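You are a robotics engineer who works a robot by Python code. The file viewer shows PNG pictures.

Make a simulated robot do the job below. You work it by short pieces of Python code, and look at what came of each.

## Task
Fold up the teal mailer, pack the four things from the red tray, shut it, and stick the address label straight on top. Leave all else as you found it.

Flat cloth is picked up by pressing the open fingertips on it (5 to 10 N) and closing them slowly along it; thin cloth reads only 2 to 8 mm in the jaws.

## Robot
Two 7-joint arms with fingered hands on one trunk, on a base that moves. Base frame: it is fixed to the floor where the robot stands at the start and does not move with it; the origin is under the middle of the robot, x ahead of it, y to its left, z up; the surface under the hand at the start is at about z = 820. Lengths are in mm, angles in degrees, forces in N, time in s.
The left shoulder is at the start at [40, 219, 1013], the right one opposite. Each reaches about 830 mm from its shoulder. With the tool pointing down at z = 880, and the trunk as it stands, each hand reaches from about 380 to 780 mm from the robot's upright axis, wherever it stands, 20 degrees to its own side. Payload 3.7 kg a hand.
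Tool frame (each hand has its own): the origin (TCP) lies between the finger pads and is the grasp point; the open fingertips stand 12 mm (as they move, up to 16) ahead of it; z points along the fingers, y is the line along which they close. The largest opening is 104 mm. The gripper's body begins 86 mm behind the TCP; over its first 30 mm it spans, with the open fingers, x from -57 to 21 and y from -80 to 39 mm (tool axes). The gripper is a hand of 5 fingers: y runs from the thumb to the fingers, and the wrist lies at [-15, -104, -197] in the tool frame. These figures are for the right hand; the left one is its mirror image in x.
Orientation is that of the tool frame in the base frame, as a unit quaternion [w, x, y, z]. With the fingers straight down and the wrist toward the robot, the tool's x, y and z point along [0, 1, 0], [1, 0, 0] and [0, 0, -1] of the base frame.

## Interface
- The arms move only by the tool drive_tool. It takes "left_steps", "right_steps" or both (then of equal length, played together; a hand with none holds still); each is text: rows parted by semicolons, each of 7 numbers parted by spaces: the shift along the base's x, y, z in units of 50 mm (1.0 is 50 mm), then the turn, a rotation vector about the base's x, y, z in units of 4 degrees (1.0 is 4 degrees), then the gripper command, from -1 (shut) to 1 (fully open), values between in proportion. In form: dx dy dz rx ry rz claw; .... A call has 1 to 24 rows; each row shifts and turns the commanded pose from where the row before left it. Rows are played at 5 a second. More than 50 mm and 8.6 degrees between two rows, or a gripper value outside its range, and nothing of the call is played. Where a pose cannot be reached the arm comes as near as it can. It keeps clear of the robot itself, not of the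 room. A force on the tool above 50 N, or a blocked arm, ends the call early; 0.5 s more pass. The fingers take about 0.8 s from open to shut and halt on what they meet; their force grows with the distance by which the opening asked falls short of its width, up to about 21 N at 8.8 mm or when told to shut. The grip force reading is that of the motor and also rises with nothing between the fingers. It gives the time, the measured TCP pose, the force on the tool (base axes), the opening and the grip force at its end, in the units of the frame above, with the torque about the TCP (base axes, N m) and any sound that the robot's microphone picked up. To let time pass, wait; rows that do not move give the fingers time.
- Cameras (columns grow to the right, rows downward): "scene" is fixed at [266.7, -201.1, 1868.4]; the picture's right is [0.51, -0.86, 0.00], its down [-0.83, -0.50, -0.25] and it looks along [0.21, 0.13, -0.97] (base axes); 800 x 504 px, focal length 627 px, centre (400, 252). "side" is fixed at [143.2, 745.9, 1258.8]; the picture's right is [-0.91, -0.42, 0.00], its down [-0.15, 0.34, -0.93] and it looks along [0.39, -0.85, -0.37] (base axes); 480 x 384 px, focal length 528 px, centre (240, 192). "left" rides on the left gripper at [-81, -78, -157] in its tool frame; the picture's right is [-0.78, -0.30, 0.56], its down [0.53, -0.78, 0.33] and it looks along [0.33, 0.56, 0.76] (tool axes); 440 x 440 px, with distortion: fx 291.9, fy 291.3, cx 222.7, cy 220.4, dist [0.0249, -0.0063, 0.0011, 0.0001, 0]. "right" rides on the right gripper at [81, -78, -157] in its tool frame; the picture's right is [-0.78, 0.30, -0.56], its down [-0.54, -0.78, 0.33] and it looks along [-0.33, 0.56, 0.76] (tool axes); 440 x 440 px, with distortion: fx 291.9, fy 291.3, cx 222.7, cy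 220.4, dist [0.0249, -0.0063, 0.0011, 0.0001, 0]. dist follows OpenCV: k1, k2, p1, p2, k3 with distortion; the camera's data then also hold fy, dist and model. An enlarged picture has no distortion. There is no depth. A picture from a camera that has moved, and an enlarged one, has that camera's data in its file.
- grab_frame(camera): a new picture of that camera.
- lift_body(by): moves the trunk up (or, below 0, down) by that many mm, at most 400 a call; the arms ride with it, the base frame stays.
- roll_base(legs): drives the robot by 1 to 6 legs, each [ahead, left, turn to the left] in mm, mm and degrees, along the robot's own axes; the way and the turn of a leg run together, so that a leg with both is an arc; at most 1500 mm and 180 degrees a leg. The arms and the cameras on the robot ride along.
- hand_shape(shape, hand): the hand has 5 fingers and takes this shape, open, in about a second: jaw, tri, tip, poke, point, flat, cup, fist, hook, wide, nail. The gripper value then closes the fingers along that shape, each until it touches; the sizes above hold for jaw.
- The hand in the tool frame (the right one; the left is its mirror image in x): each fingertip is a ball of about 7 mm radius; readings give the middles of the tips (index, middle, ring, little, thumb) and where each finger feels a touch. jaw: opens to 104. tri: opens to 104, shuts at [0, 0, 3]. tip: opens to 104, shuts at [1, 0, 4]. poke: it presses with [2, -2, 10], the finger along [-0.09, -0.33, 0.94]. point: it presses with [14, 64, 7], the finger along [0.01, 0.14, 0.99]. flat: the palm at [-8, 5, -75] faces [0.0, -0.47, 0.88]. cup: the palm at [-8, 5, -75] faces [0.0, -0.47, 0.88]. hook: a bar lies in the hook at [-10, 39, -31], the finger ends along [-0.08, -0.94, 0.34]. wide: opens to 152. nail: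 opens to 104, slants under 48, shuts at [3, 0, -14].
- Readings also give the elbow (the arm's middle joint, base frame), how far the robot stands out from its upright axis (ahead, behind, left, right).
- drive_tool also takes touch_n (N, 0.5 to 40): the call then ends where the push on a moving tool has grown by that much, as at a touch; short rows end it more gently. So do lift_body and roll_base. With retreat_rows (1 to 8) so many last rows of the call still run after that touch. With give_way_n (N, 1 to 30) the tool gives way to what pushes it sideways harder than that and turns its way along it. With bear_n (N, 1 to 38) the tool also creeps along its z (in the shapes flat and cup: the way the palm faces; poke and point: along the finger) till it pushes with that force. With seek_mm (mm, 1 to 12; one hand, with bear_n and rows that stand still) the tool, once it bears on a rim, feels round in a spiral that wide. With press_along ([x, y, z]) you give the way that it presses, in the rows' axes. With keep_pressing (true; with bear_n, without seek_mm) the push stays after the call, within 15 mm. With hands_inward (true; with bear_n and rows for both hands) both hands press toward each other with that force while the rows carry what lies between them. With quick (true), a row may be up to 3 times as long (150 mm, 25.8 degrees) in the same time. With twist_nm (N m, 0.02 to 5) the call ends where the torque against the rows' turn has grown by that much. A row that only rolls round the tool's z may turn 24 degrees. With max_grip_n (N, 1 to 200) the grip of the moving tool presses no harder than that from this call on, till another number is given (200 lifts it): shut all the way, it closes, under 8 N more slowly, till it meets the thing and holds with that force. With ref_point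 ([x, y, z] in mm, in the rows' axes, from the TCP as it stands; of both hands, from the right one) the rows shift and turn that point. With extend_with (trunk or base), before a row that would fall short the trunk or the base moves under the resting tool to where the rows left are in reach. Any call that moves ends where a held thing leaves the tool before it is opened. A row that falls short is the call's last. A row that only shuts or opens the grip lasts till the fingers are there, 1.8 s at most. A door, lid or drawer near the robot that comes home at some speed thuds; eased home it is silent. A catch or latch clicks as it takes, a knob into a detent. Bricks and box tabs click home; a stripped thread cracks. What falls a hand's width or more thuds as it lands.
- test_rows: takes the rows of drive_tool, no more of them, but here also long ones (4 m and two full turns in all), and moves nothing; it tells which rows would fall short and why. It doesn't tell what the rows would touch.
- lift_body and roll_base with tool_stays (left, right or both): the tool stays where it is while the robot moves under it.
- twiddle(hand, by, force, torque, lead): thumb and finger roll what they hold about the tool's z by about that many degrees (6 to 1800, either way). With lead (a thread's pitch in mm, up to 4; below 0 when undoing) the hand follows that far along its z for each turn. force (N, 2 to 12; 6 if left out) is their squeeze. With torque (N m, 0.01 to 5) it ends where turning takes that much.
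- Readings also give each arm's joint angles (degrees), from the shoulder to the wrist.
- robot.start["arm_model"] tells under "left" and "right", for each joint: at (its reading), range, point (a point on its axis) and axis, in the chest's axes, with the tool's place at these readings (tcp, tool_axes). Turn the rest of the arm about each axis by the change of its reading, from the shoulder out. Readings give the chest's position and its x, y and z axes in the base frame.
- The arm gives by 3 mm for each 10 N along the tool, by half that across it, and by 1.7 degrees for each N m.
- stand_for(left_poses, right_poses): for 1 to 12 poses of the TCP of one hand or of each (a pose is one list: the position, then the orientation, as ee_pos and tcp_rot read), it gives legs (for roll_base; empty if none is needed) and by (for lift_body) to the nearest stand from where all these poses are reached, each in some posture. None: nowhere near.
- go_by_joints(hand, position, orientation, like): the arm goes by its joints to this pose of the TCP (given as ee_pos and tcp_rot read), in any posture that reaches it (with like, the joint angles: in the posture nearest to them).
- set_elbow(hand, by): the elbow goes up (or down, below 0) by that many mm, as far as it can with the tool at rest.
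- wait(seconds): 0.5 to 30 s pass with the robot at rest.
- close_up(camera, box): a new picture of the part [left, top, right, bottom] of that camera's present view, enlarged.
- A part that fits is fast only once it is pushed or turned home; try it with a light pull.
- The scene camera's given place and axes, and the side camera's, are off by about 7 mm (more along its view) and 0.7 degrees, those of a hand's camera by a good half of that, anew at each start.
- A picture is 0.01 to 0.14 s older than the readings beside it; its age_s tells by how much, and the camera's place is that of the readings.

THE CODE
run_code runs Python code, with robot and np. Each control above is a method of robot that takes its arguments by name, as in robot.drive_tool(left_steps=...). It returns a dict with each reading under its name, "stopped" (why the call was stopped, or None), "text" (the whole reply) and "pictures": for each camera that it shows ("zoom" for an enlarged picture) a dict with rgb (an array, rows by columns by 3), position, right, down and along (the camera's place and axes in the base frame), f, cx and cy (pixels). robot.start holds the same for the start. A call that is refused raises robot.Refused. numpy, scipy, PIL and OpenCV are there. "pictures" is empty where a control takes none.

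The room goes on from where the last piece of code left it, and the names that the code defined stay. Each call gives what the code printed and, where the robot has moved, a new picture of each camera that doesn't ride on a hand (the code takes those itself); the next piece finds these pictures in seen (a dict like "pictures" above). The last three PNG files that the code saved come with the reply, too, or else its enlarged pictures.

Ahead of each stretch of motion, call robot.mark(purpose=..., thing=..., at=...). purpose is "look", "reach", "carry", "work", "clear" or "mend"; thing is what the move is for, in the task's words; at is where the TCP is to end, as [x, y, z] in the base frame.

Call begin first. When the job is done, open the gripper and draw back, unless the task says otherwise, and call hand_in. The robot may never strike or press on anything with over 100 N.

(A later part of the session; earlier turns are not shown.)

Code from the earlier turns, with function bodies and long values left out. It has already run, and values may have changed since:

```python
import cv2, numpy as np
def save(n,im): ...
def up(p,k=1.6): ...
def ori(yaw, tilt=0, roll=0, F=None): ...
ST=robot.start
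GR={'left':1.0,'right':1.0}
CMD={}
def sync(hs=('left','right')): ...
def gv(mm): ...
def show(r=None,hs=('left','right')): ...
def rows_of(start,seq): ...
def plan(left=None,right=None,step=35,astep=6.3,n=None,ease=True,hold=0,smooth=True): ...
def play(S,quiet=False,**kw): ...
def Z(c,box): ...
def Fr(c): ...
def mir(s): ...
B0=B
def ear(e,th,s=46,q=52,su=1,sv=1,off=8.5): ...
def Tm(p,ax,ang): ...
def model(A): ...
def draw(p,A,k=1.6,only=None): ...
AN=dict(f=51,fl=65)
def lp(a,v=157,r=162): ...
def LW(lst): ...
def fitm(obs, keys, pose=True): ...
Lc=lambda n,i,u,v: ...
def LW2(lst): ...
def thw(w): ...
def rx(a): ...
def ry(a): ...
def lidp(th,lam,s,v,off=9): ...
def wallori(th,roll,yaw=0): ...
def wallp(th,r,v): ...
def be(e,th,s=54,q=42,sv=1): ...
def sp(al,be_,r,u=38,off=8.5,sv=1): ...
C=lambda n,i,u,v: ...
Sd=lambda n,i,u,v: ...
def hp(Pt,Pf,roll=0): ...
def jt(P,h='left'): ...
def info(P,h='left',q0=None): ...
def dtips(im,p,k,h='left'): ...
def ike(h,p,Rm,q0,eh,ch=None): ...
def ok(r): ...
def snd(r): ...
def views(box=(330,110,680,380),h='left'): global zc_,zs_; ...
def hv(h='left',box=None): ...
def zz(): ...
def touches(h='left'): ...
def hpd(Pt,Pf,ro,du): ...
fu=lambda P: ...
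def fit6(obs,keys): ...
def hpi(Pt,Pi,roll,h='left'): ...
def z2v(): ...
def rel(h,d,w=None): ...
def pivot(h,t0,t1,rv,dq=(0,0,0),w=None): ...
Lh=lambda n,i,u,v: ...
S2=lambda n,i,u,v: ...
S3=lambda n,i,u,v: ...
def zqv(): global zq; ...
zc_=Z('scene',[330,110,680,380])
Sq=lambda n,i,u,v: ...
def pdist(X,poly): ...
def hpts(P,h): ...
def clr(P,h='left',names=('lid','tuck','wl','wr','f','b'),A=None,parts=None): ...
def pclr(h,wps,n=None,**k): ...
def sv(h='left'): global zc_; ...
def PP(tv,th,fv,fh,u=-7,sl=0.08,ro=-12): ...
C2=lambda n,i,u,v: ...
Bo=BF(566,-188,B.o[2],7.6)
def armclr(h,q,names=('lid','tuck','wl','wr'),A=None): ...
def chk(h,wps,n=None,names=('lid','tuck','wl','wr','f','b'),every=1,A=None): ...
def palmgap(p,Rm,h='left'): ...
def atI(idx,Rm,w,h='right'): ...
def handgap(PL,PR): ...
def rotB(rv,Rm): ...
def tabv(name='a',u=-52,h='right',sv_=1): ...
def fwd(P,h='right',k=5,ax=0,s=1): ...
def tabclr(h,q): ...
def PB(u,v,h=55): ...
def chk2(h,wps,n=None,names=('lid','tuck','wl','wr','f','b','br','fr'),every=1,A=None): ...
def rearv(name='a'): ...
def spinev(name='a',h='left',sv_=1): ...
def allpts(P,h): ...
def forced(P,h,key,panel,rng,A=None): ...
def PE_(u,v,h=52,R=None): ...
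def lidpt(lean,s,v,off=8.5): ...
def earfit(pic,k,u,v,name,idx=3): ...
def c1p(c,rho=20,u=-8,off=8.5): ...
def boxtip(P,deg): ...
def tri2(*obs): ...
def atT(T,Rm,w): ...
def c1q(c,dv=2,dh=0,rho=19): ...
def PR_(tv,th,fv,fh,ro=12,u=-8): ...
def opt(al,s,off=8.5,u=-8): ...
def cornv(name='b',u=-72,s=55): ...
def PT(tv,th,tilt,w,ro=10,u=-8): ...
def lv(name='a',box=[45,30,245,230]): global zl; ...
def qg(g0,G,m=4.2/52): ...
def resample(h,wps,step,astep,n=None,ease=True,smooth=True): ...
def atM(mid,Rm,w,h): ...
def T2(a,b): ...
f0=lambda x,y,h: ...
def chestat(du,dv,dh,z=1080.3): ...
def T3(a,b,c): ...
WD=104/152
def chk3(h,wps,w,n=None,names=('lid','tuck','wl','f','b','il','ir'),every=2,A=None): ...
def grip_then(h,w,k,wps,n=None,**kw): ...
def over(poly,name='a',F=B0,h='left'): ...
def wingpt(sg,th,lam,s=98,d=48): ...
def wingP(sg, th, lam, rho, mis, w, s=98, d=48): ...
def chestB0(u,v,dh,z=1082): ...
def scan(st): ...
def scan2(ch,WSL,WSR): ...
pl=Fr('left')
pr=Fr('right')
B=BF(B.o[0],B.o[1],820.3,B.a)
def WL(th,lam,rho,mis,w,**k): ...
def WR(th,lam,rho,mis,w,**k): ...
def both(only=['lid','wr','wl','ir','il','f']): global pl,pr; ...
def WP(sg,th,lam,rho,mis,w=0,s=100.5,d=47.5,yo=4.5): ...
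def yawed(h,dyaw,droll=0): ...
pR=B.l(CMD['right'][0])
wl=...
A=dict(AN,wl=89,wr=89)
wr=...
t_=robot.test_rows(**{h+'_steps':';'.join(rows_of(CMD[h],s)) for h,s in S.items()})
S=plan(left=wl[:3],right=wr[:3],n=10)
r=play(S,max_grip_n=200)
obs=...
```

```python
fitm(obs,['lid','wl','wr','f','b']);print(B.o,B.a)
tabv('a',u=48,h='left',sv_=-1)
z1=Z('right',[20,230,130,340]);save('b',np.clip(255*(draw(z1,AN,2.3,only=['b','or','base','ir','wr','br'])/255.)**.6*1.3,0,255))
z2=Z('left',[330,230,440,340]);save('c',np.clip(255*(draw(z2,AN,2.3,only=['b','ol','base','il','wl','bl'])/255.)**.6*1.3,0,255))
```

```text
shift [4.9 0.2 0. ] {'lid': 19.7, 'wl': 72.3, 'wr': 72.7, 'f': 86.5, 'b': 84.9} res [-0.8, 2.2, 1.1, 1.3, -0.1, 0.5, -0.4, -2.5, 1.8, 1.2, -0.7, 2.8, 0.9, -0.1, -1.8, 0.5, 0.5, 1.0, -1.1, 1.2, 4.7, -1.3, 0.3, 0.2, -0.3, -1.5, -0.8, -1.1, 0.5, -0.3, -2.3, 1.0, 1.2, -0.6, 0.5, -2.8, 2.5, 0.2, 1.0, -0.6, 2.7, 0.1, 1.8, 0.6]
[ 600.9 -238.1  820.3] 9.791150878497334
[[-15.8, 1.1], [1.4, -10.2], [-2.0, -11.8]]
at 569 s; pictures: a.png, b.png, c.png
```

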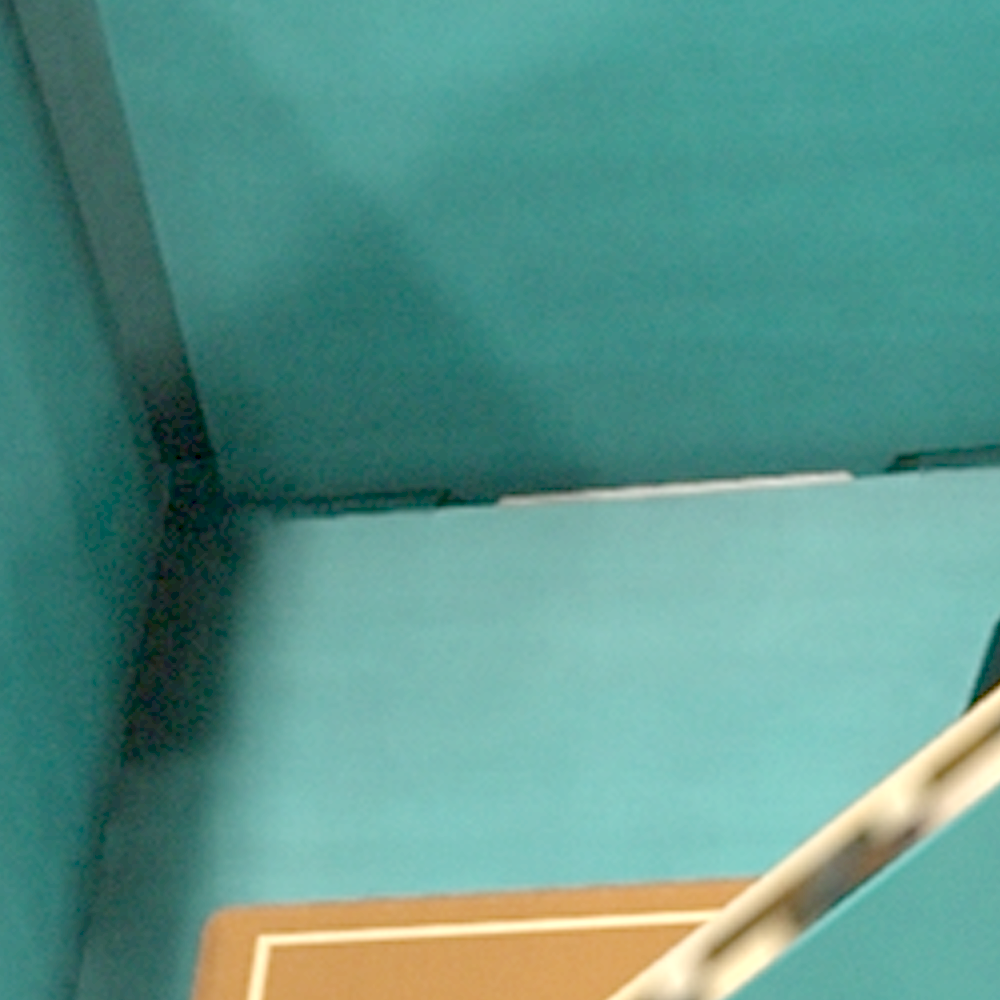

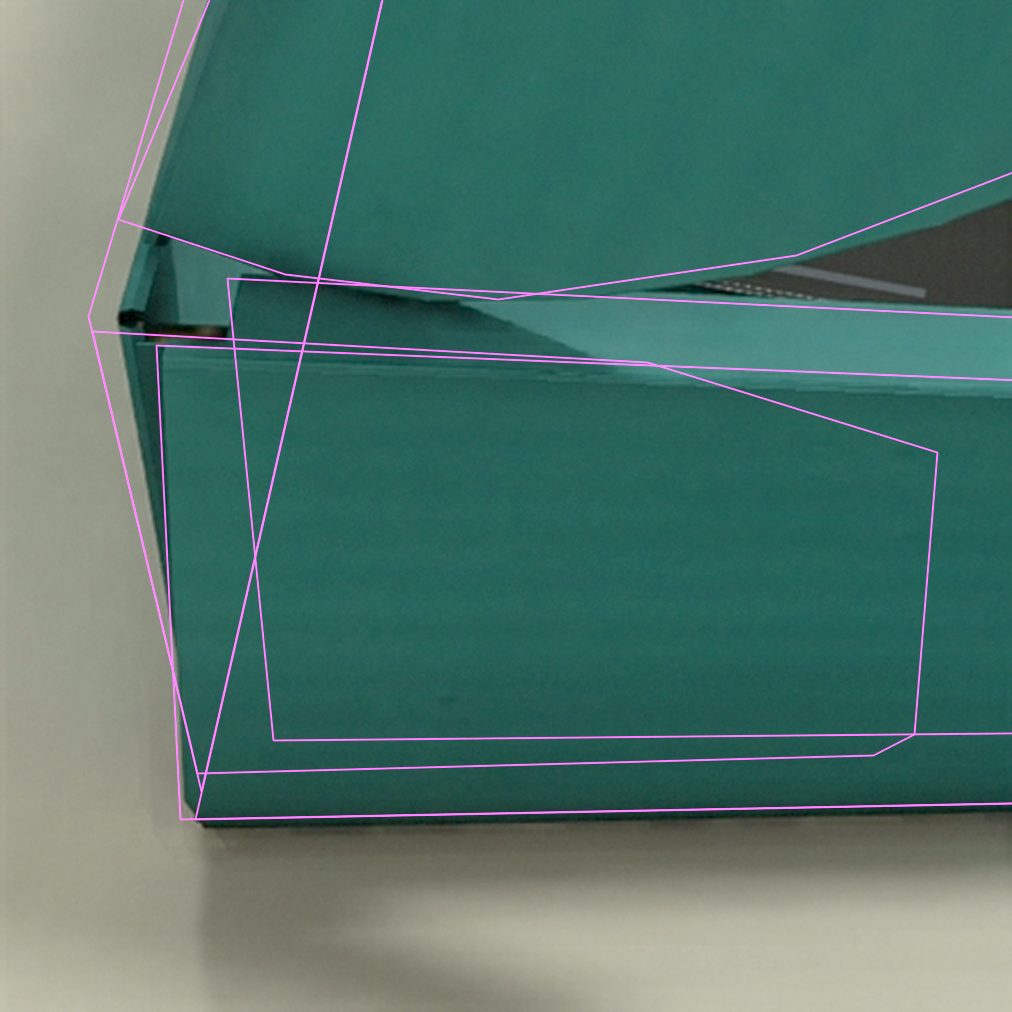

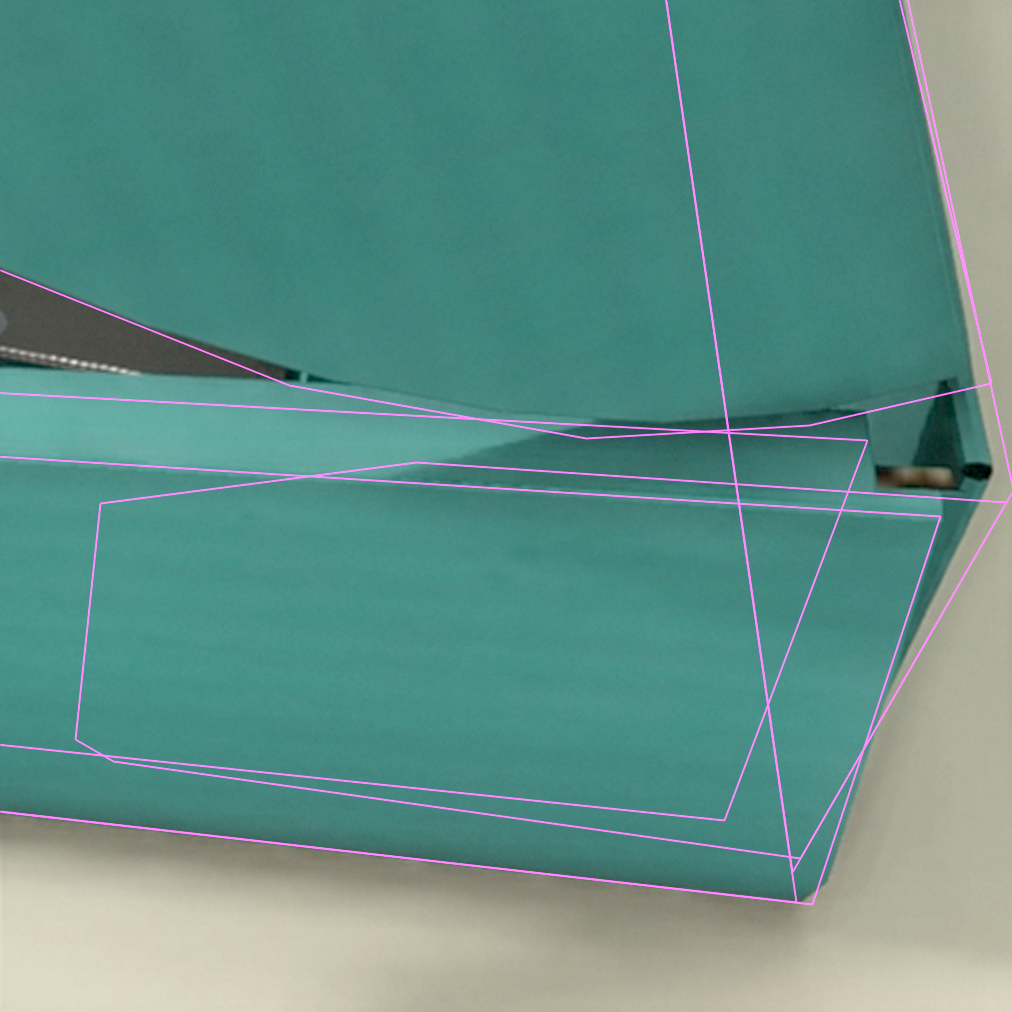

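```python
AN.update(b=88)
fitm(obs,['lid','wl','wr','f'],pose=False);HH=np.array([-74.0,0,77.0]);lam0=AN['lid']-2;print(lam0,B.o,B.a)
sync()
def WQ(sg,th,lam,rho,mis,w,s=101,d=45,yo=0):
    p,Rm,_=wingP(sg,th,lam,rho,mis,w,s,d);return (p+yo*Rm[:,1],Rm,w*(WD if sg>0 else 1))
wl=[WQ(1,72,lam0,4,7,36,s=106,d=92),WQ(1,72,lam0,-3,6,36,s=103,d=65),WQ(1,72,lam0,-4,6,36)]
wr=[WQ(-1,72,lam0,4,13,36,s=106,d=92),WQ(-1,72,lam0,-3,11,36,s=103,d=65),WQ(-1,72,lam0,-4,11,36)]
chk3('left',wl,36,n=8,every=1,names=('lid','tuck','wl','f','il','ol'))
chk3('right',wr,36,n=8,every=1,names=('lid','tuck','wr','f','or'))
S=plan(left=wl,right=wr,n=8)
t_=robot.test_rows(**{h+'_steps':';'.join(rows_of(CMD[h],s)) for h,s in S.items()});print(t_['text'][:200])
```

```text
shift [-0. -0. -0.] {'lid': 15.0, 'wl': 70.3, 'wr': 71.9, 'f': 86.5} res [-0.8, 2.2, 1.1, 1.3, -0.1, 0.5, -0.4, -2.5, 1.3, 0.3, -2.2, 2.5, -1.6, 0.2, -3.2, -2.5, -2.3, -1.4, -1.1, 1.2, 4.7, -1.3, 0.3, 0.2, -0.3, -1.5, -0.2, -2.0, 2.5, -1.6, 0.8, 0.3, 2.5, -4.1, 3.0, -5.6, 0.9, -2.3, 3.2, -2.1, 2.7, 0.1, 1.8, 0.6]
12.969666920308729 [ 600.9 -238.1  820.3] 9.791073103535256
0 [ 56. 154. 155.] [(43, 'fing', 'wl'), (53, 'thumb', 'wl')] (195, 'tuck') elb [-185.  423.  227.] [79, 39, -64, 84, 110, -64, -13] e0
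1 [ 53. 148. 157.] [(39, 'fing', 'wl'), (47, 'thumb', 'wl')] (187, 'tuck') elb [-178.  414.  234.] [81, 37, -65, 83, 110, -67, -13] e0
2 [ 48. 142. 160.] [(34, 'fing', 'wl'), (40, 'thumb', 'wl')] (178, 'tuck') elb [-172.  404.  242.] [83, 35, -66, 82, 109, -70, -13] e0
3 [ 41. 135. 162.] [(28, 'fing', 'wl'), (31, 'thumb', 'wl')] (167, 'tuck') elb [-165.  393.  250.] [85, 33, -68, 81, 109, -73, -13] e0
4 [ 32. 129. 164.] [(22, 'thumb', 'wl'), (23, 'fing', 'wl')] (154, 'tuck') elb [-162.  388.  256.] [86, 32, -69, 82, 108, -74, -12] e0
5 [ 19. 125. 166.] [(15, 'thumb', 'wl'), (19, 'fing', 'wl')] (140, 'tuck') elb [-165.  394.  260.] [87, 33, -69, 88, 105, -72, -9] e0
6 [  5. 121. 167.] [(14, 'thumb', 'wl'), (18, 'fing', 'wl')] (130, 'tuck') elb [-167.  398.  263.] [88, 34, -70, 93, 103, -71, -6] e0
7 [ -9. 117. 169.] [(15, 'thumb', 'wl'), (17, 'palm', 'tuck')] (123, 'tuck') elb [-169.  401.  265.] [88, 35, -70, 96, 101, -71, -3] e0
0 [  46. -155.  152.] [(32, 'fing', 'wr'), (51, 'thumb', 'wr')] (182, 'tuck') elb [-233. -403.  216.] [75, 43, -50, 57, 120, -92, -49] e0
1 [  45. -146.  156.] [(29, 'fing', 'wr'), (44, 'thumb', 'wr')] (172, 'tuck') elb [-230. -400.  221.] [77, 42, -52, 59, 118, -93, -47] e0
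2 [  42. -138.  160.] [(27, 'fing', 'wr'), (35, 'thumb', 'wr')] (161, 'tuck') elb [-227. -398.  227.] [78, 41, -53, 61, 117, -93, -45] e0
3 [  36. -132.  163.] [(24, 'fing', 'wr'), (27, 'thumb', 'wr')] (151, 'tuck') elb [-224. -397.  232.] [80, 41, -54, 63, 115, -94, -43] e0
4 [  27. -128.  165.] [(19, 'fing', 'wr'), (21, 'thumb', 'wr')] (147, 'tuck') elb [-233. -406.  231.] [79, 43, -54, 69, 114, -92, -41] e0
5 [  15. -125.  166.] [(16, 'thumb', 'wr'), (17, 'fing', 'wr')] (141, 'tuck') elb [-244. -417.  229.] [78, 46, -54, 76, 113, -90, -39] e0
6 [   3. -121.  167.] [(16, 'fing', 'wr'), (16, 'thumb', 'wr')] (136, 'tuck') elb [-253. -425.  228.] [77, 48, -53, 81, 113, -88, -38] e0
7 [  -9. -117.  169.] [(16, 'fing', 'wr'), (16, 'thumb', 'wr')] (131, 'tuck') elb [-261. -432.  227.] [77, 50, -53, 86, 113, -87, -36] e0
every row is in reach
left fingertips at the last pose, as now bent (base frame): [[576.0, -146.0, 984.0], [591.0, -138.0, 982.0], [606.0, -131.0, 983.0], [622.0, -124.0, 993.0], [562.0, -107.0, 983.0
at 569 s; pictures: scene, side
```

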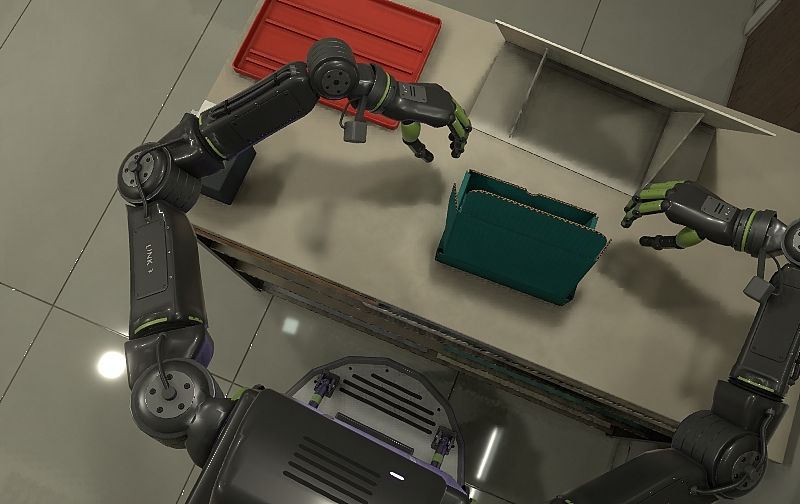

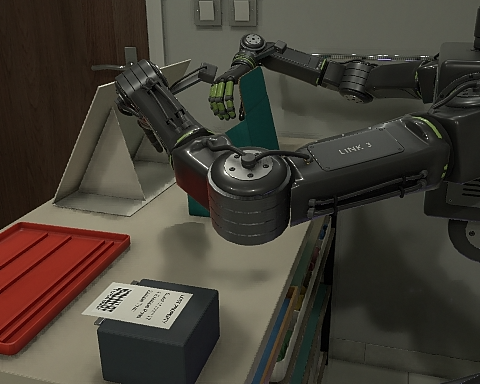

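```python
robot.mark(purpose='mend',thing='both wings of the mailer lid',at=wl[-1][0].tolist())
r=ok(play(S,quiet=True))
GR['left']=GR['right']=-1.0
r=play({h:[(CMD[h][0],CMD[h][1],-1.0)]*7 for h in('left','right')},max_grip_n=10);snd(r);touches('left');touches('right');both()
```

```text
t 574.0 stopped None {'left_mean force': [-0.25, 0.14, 0.0], 'left_touch': [[-6.9, -1.1, 3.5], [11.5, -1.0, 3.0], None, None, [0.1, -4.2, 2.7]], 'right_mean force': [0.12, 0.02, 0.36], 'right_touch': [[7.4, -1.4, 3.5], [-10.0, -1.9, 2.1], None, None, [-0.4, -4.8, 2.7]]}
  left tcp [ -8.6 116.7 165.9] err [ 0.6 -0.1 -3.1] F [-0.4  0.5  0.8] w 0.0 gf 10.0 elbow [-139.  485.  265.] q [ 87.  35. -70.  97. 101. -70.  -3.]
    tips [[-14.0, 110.4, 163.3], [3.4, 116.4, 159.9], [15.9, 126.7, 161.5], [33.8, 129.1, 171.8], [-11.4, 124.9, 163.3]]
  right tcp [  -9.8 -117.9  168.2] err [-0.5 -0.9 -0.8] F [1.1 0.5 1.1] w 1.5 gf 9.6 elbow [-264. -349.  229.] q [ 76.  51. -54.  86. 113. -86. -36.]
    tips [[-16.3, -112.0, 166.0], [1.7, -118.4, 164.3], [16.1, -126.8, 163.1], [31.2, -132.3, 174.9], [-14.2, -128.0, 165.3]]
sound: []
touch 0 [-15.9 115.3 163.4]
touch 1 [  1.5 120.9 161.2]
touch 4 [-10.2 120.5 163.1]
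touch 0 [ -17.6 -116.4  165.7]
touch 1 [  -1.3 -122.5  164.5]
touch 4 [ -11.3 -122.1  164.9]
at 574 s; pictures: scene, side, a.png, b.png
```

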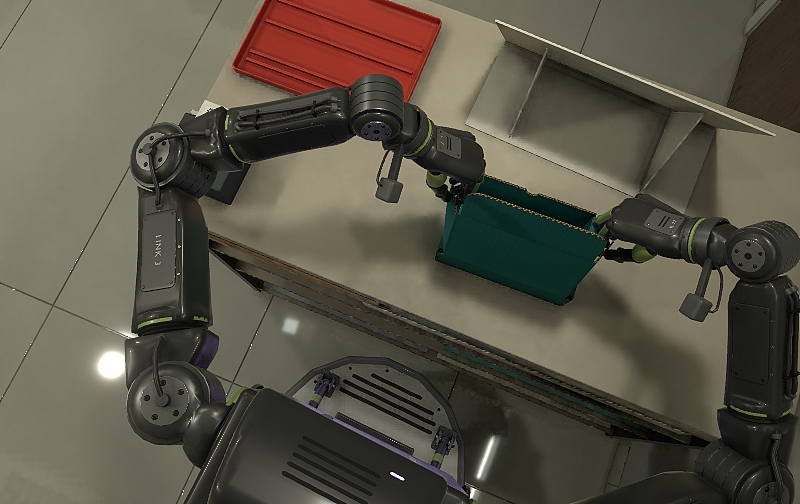

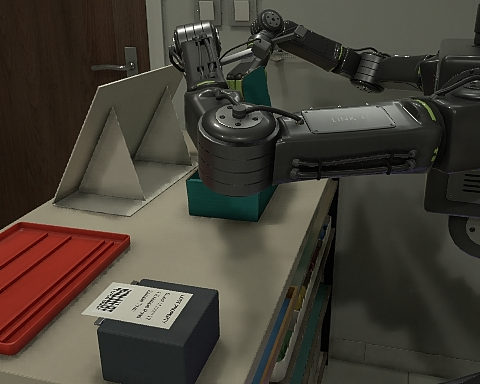

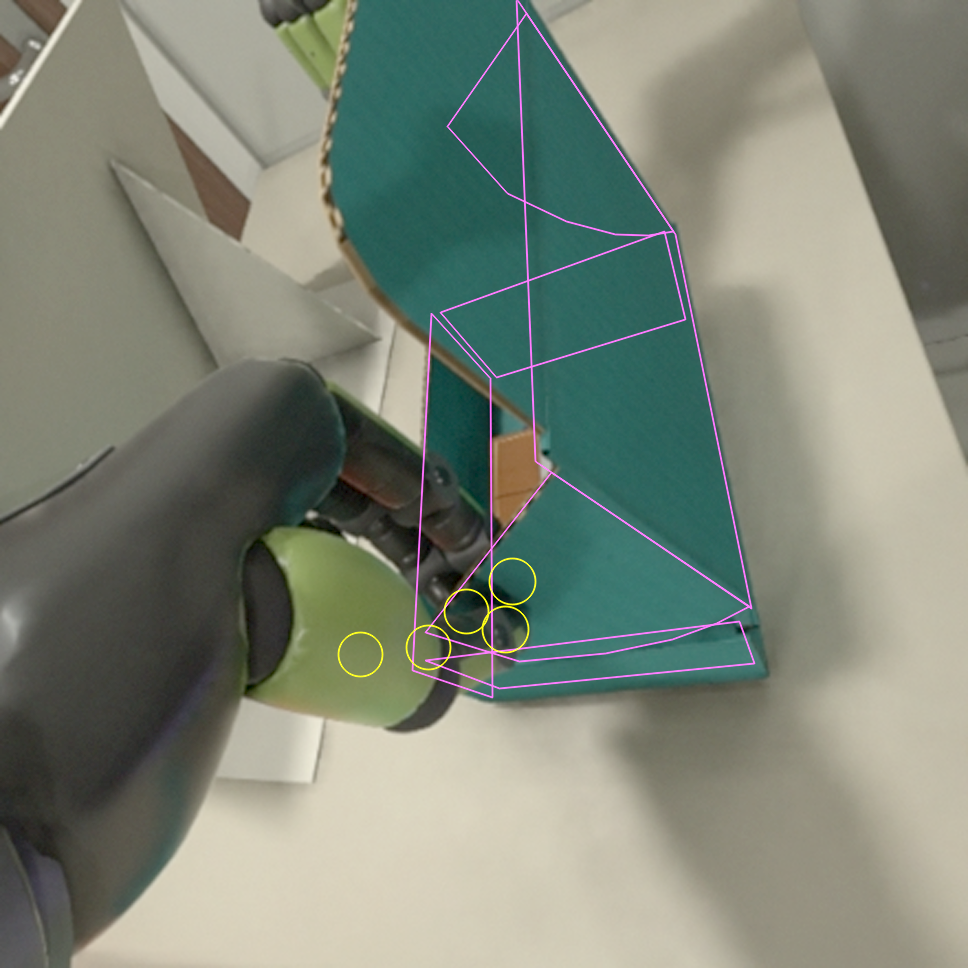

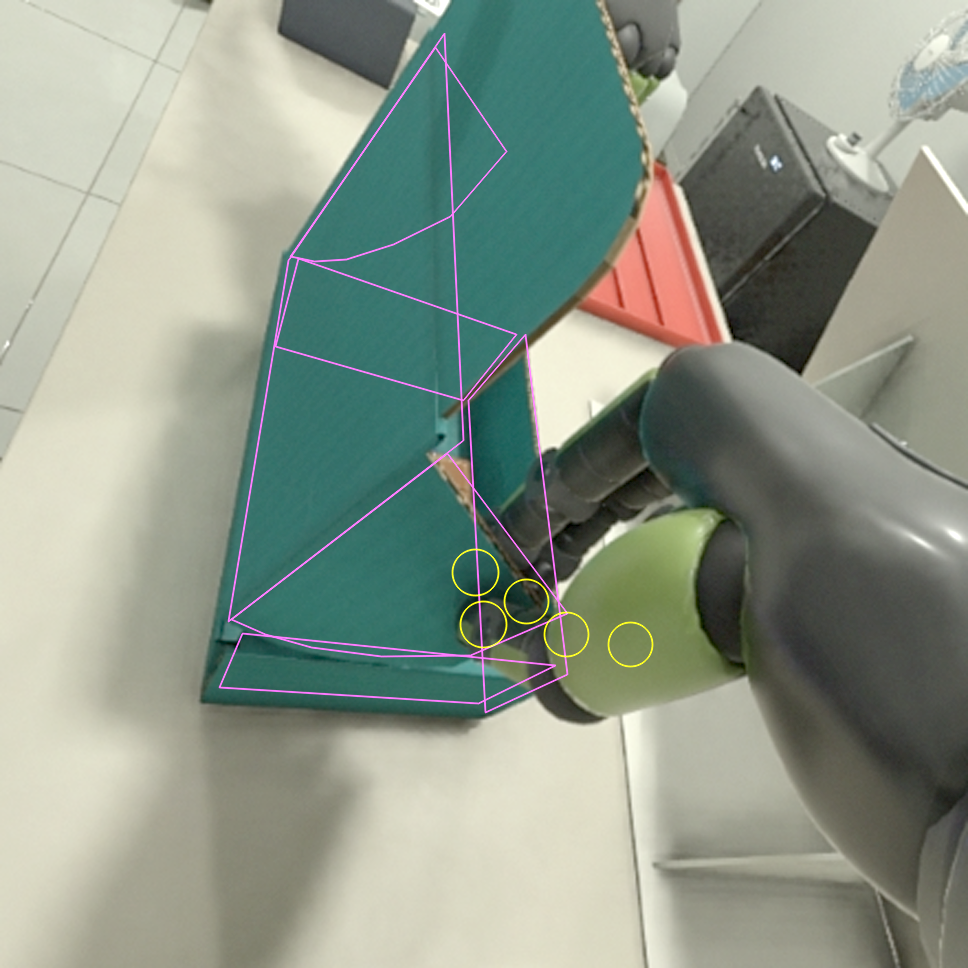

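```python
SEQ=[(84,11,-3),(96,12,-3),(96,22,-7),(96,32,-10),(96,43,-14)]
wl=[WP(1,th,lam,rho,9,s=99,d=47,yo=3) for th,lam,rho in SEQ]
wr=[WP(-1,th,lam,rho,13+i,s=99.3,d=47,yo=3) for i,(th,lam,rho) in enumerate(SEQ)]
S=plan(left=wl,right=wr,n=13)
t_=robot.test_rows(**{h+'_steps':';'.join(rows_of(CMD[h],s)) for h,s in S.items()});print(t_['text'][:300])
if 'every row is in reach' in t_['text']:
    robot.mark(purpose='work',thing='mailer lid, wings into the box',at=wl[-1][0].tolist())
    r=play(S);snd(r);touches('left');touches('right')
    AN.update(wl=96,wr=96,lid=45,tuck=0);both();sv('left')
```

```text
every row is in reach
left fingertips at the last pose, as now bent (base frame): [[606.0, -145.0, 939.0], [623.0, -144.0, 930.0], [637.0, -137.0, 925.0], [657.0, -136.0, 928.0], [611.0, -131.0, 935.0]]
right fingertips at the last pose, as now bent (base frame): [[638.0, -325.0, 942.0], [653.0, -32
t 577.1 stopped None {'left_touch': [[-6.0, -1.1, 2.3], [11.3, -1.9, 2.7], None, None, [1.1, -4.6, 3.0]], 'right_touch': [[8.4, -2.6, 2.7], [-11.3, -2.0, 1.3], None, None, [0.7, -6.2, 5.0]]}
  left tcp [ 30.6  95.5 119.1] err [ 1.4  0.2 -1.8] F [2.  2.  1.3] w 0.0 gf 10.1 elbow [-111.  384.  215.] q [ 78.  16. -63.  52. 122. -90. -42.]
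    tips [[23.0, 91.5, 120.0], [38.2, 89.1, 111.0], [53.7, 94.4, 105.3], [73.9, 91.4, 109.1], [29.8, 103.6, 115.1]]
  right tcp [ 32.  -95.7 121.1] err [ 2.4  0.1 -0.2] F [-0.2 -0.3  2.1] w 1.4 gf 10.2 elbow [-163. -217.  238.] q [  81.   21.  -57.   25.  121. -116.  -66.]
    tips [[25.1, -93.5, 121.8], [41.1, -91.0, 114.3], [55.8, -93.0, 106.7], [75.0, -94.8, 111.7], [29.8, -106.1, 116.8]]
sound: []
touch 0 [ 24.3  96.8 119.8]
touch 1 [ 39.1  95.6 110.9]
touch 4 [ 30.1  99.3 115. ]
touch 0 [ 23.2 -98.2 122.1]
touch 1 [ 41.1 -96.1 114. ]
touch 4 [  28.6 -100.1  115.4]
at 577 s; pictures: scene, side, a.png, b.png, c.png
```

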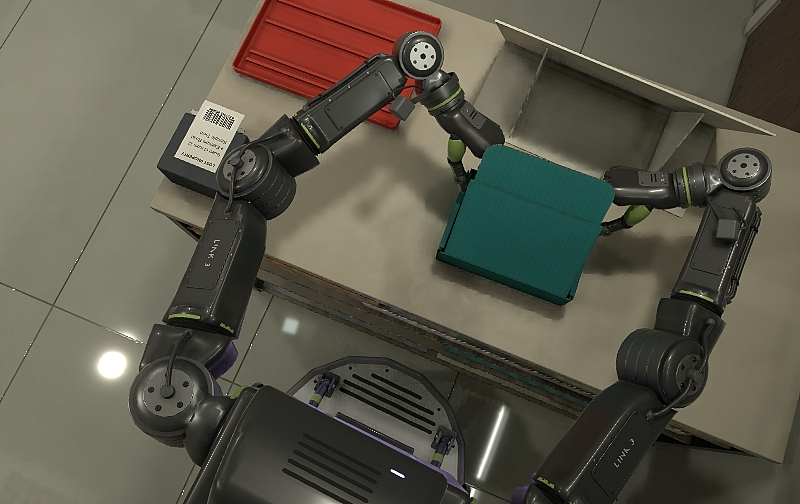

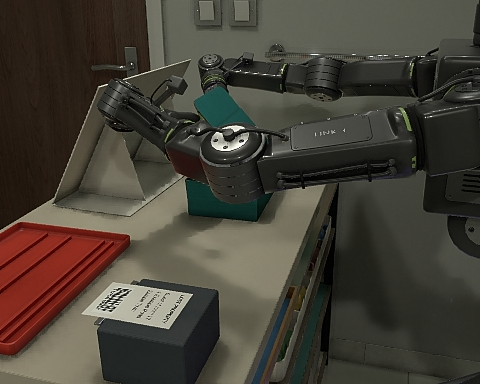

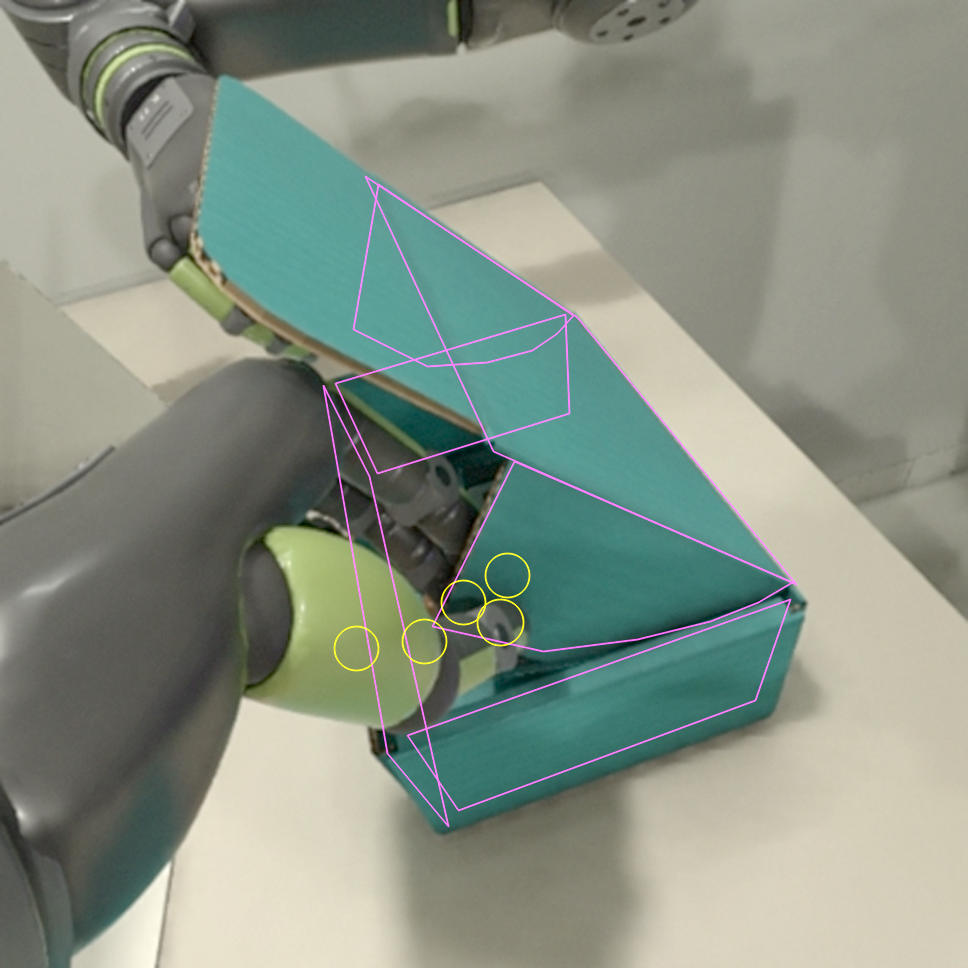

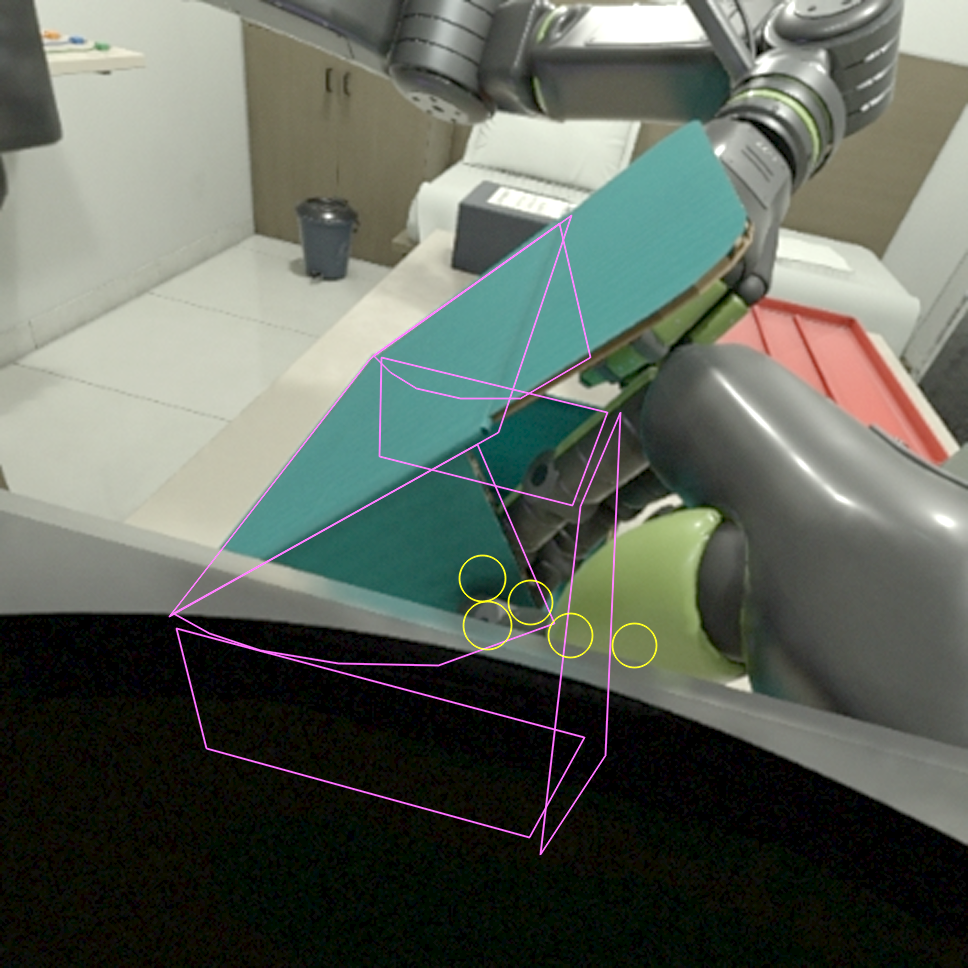

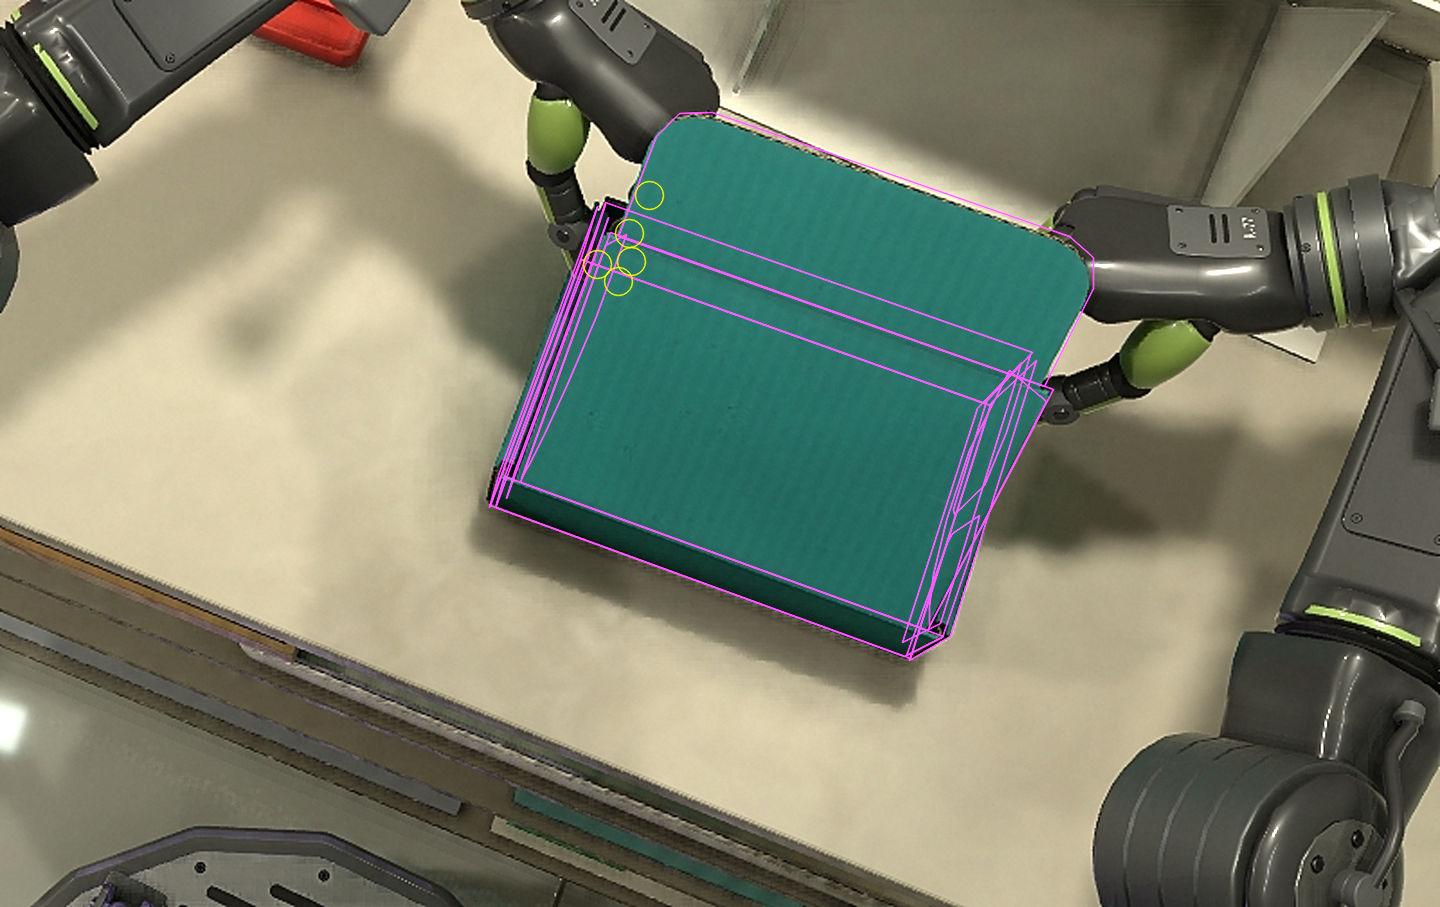

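```python
import inspect
print(AN, B.__dict__ if hasattr(B,'__dict__') else B)
show()
sv('left')
zs=Fr('side');save('a',np.clip(up(zs,2)*1.2,0,255))
zs2=Fr('scene');save('b',np.clip(up(zs2,1.5)*1.3,0,255))
```

```text
{'f': np.float64(86.49813729998769), 'fl': 90, 'b': 88, 'lid': 45, 'wl': 96, 'wr': 96, 'bl': 90, 'br': 88, 'pitch': 0, 'ol': 90, 'sl': 90, 'il': 90, 'or': 90, 'fr': 90, 'ir': 98, 'sr': 82, 'tuck': 0} {'o': array([ 600.9, -238.1,  820.3]), 'a': np.float64(9.791073103535256), 'R': array([[ 1. , -0.2,  0. ],
       [ 0.2,  1. ,  0. ],
       [ 0. ,  0. ,  1. ]])}
t 577.1 stopped None {'left_touch': [[-6.0, -1.1, 2.3], [11.3, -1.9, 2.7], None, None, [1.1, -4.6, 3.0]], 'right_touch': [[8.4, -2.6, 2.7], [-11.3, -2.0, 1.3], None, None, [0.7, -6.2, 5.0]]}
  left tcp [ 30.6  95.5 119.1] err [ 1.4  0.2 -1.8] F [2.  2.  1.3] w 0.0 gf 10.1 elbow [-111.  384.  215.] q [ 78.  16. -63.  52. 122. -90. -42.]
    tips [[23.0, 91.5, 120.0], [38.2, 89.1, 111.0], [53.7, 94.4, 105.3], [73.9, 91.4, 109.1], [29.8, 103.6, 115.1]]
  right tcp [ 32.  -95.7 121.1] err [ 2.4  0.1 -0.2] F [-0.2 -0.3  2.1] w 1.4 gf 10.2 elbow [-163. -217.  238.] q [  81.   21.  -57.   25.  121. -116.  -66.]
    tips [[25.1, -93.5, 121.8], [41.1, -91.0, 114.3], [55.8, -93.0, 106.7], [75.0, -94.8, 111.7], [29.8, -106.1, 116.8]]
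at 577 s; pictures: c.png, a.png, b.png
```

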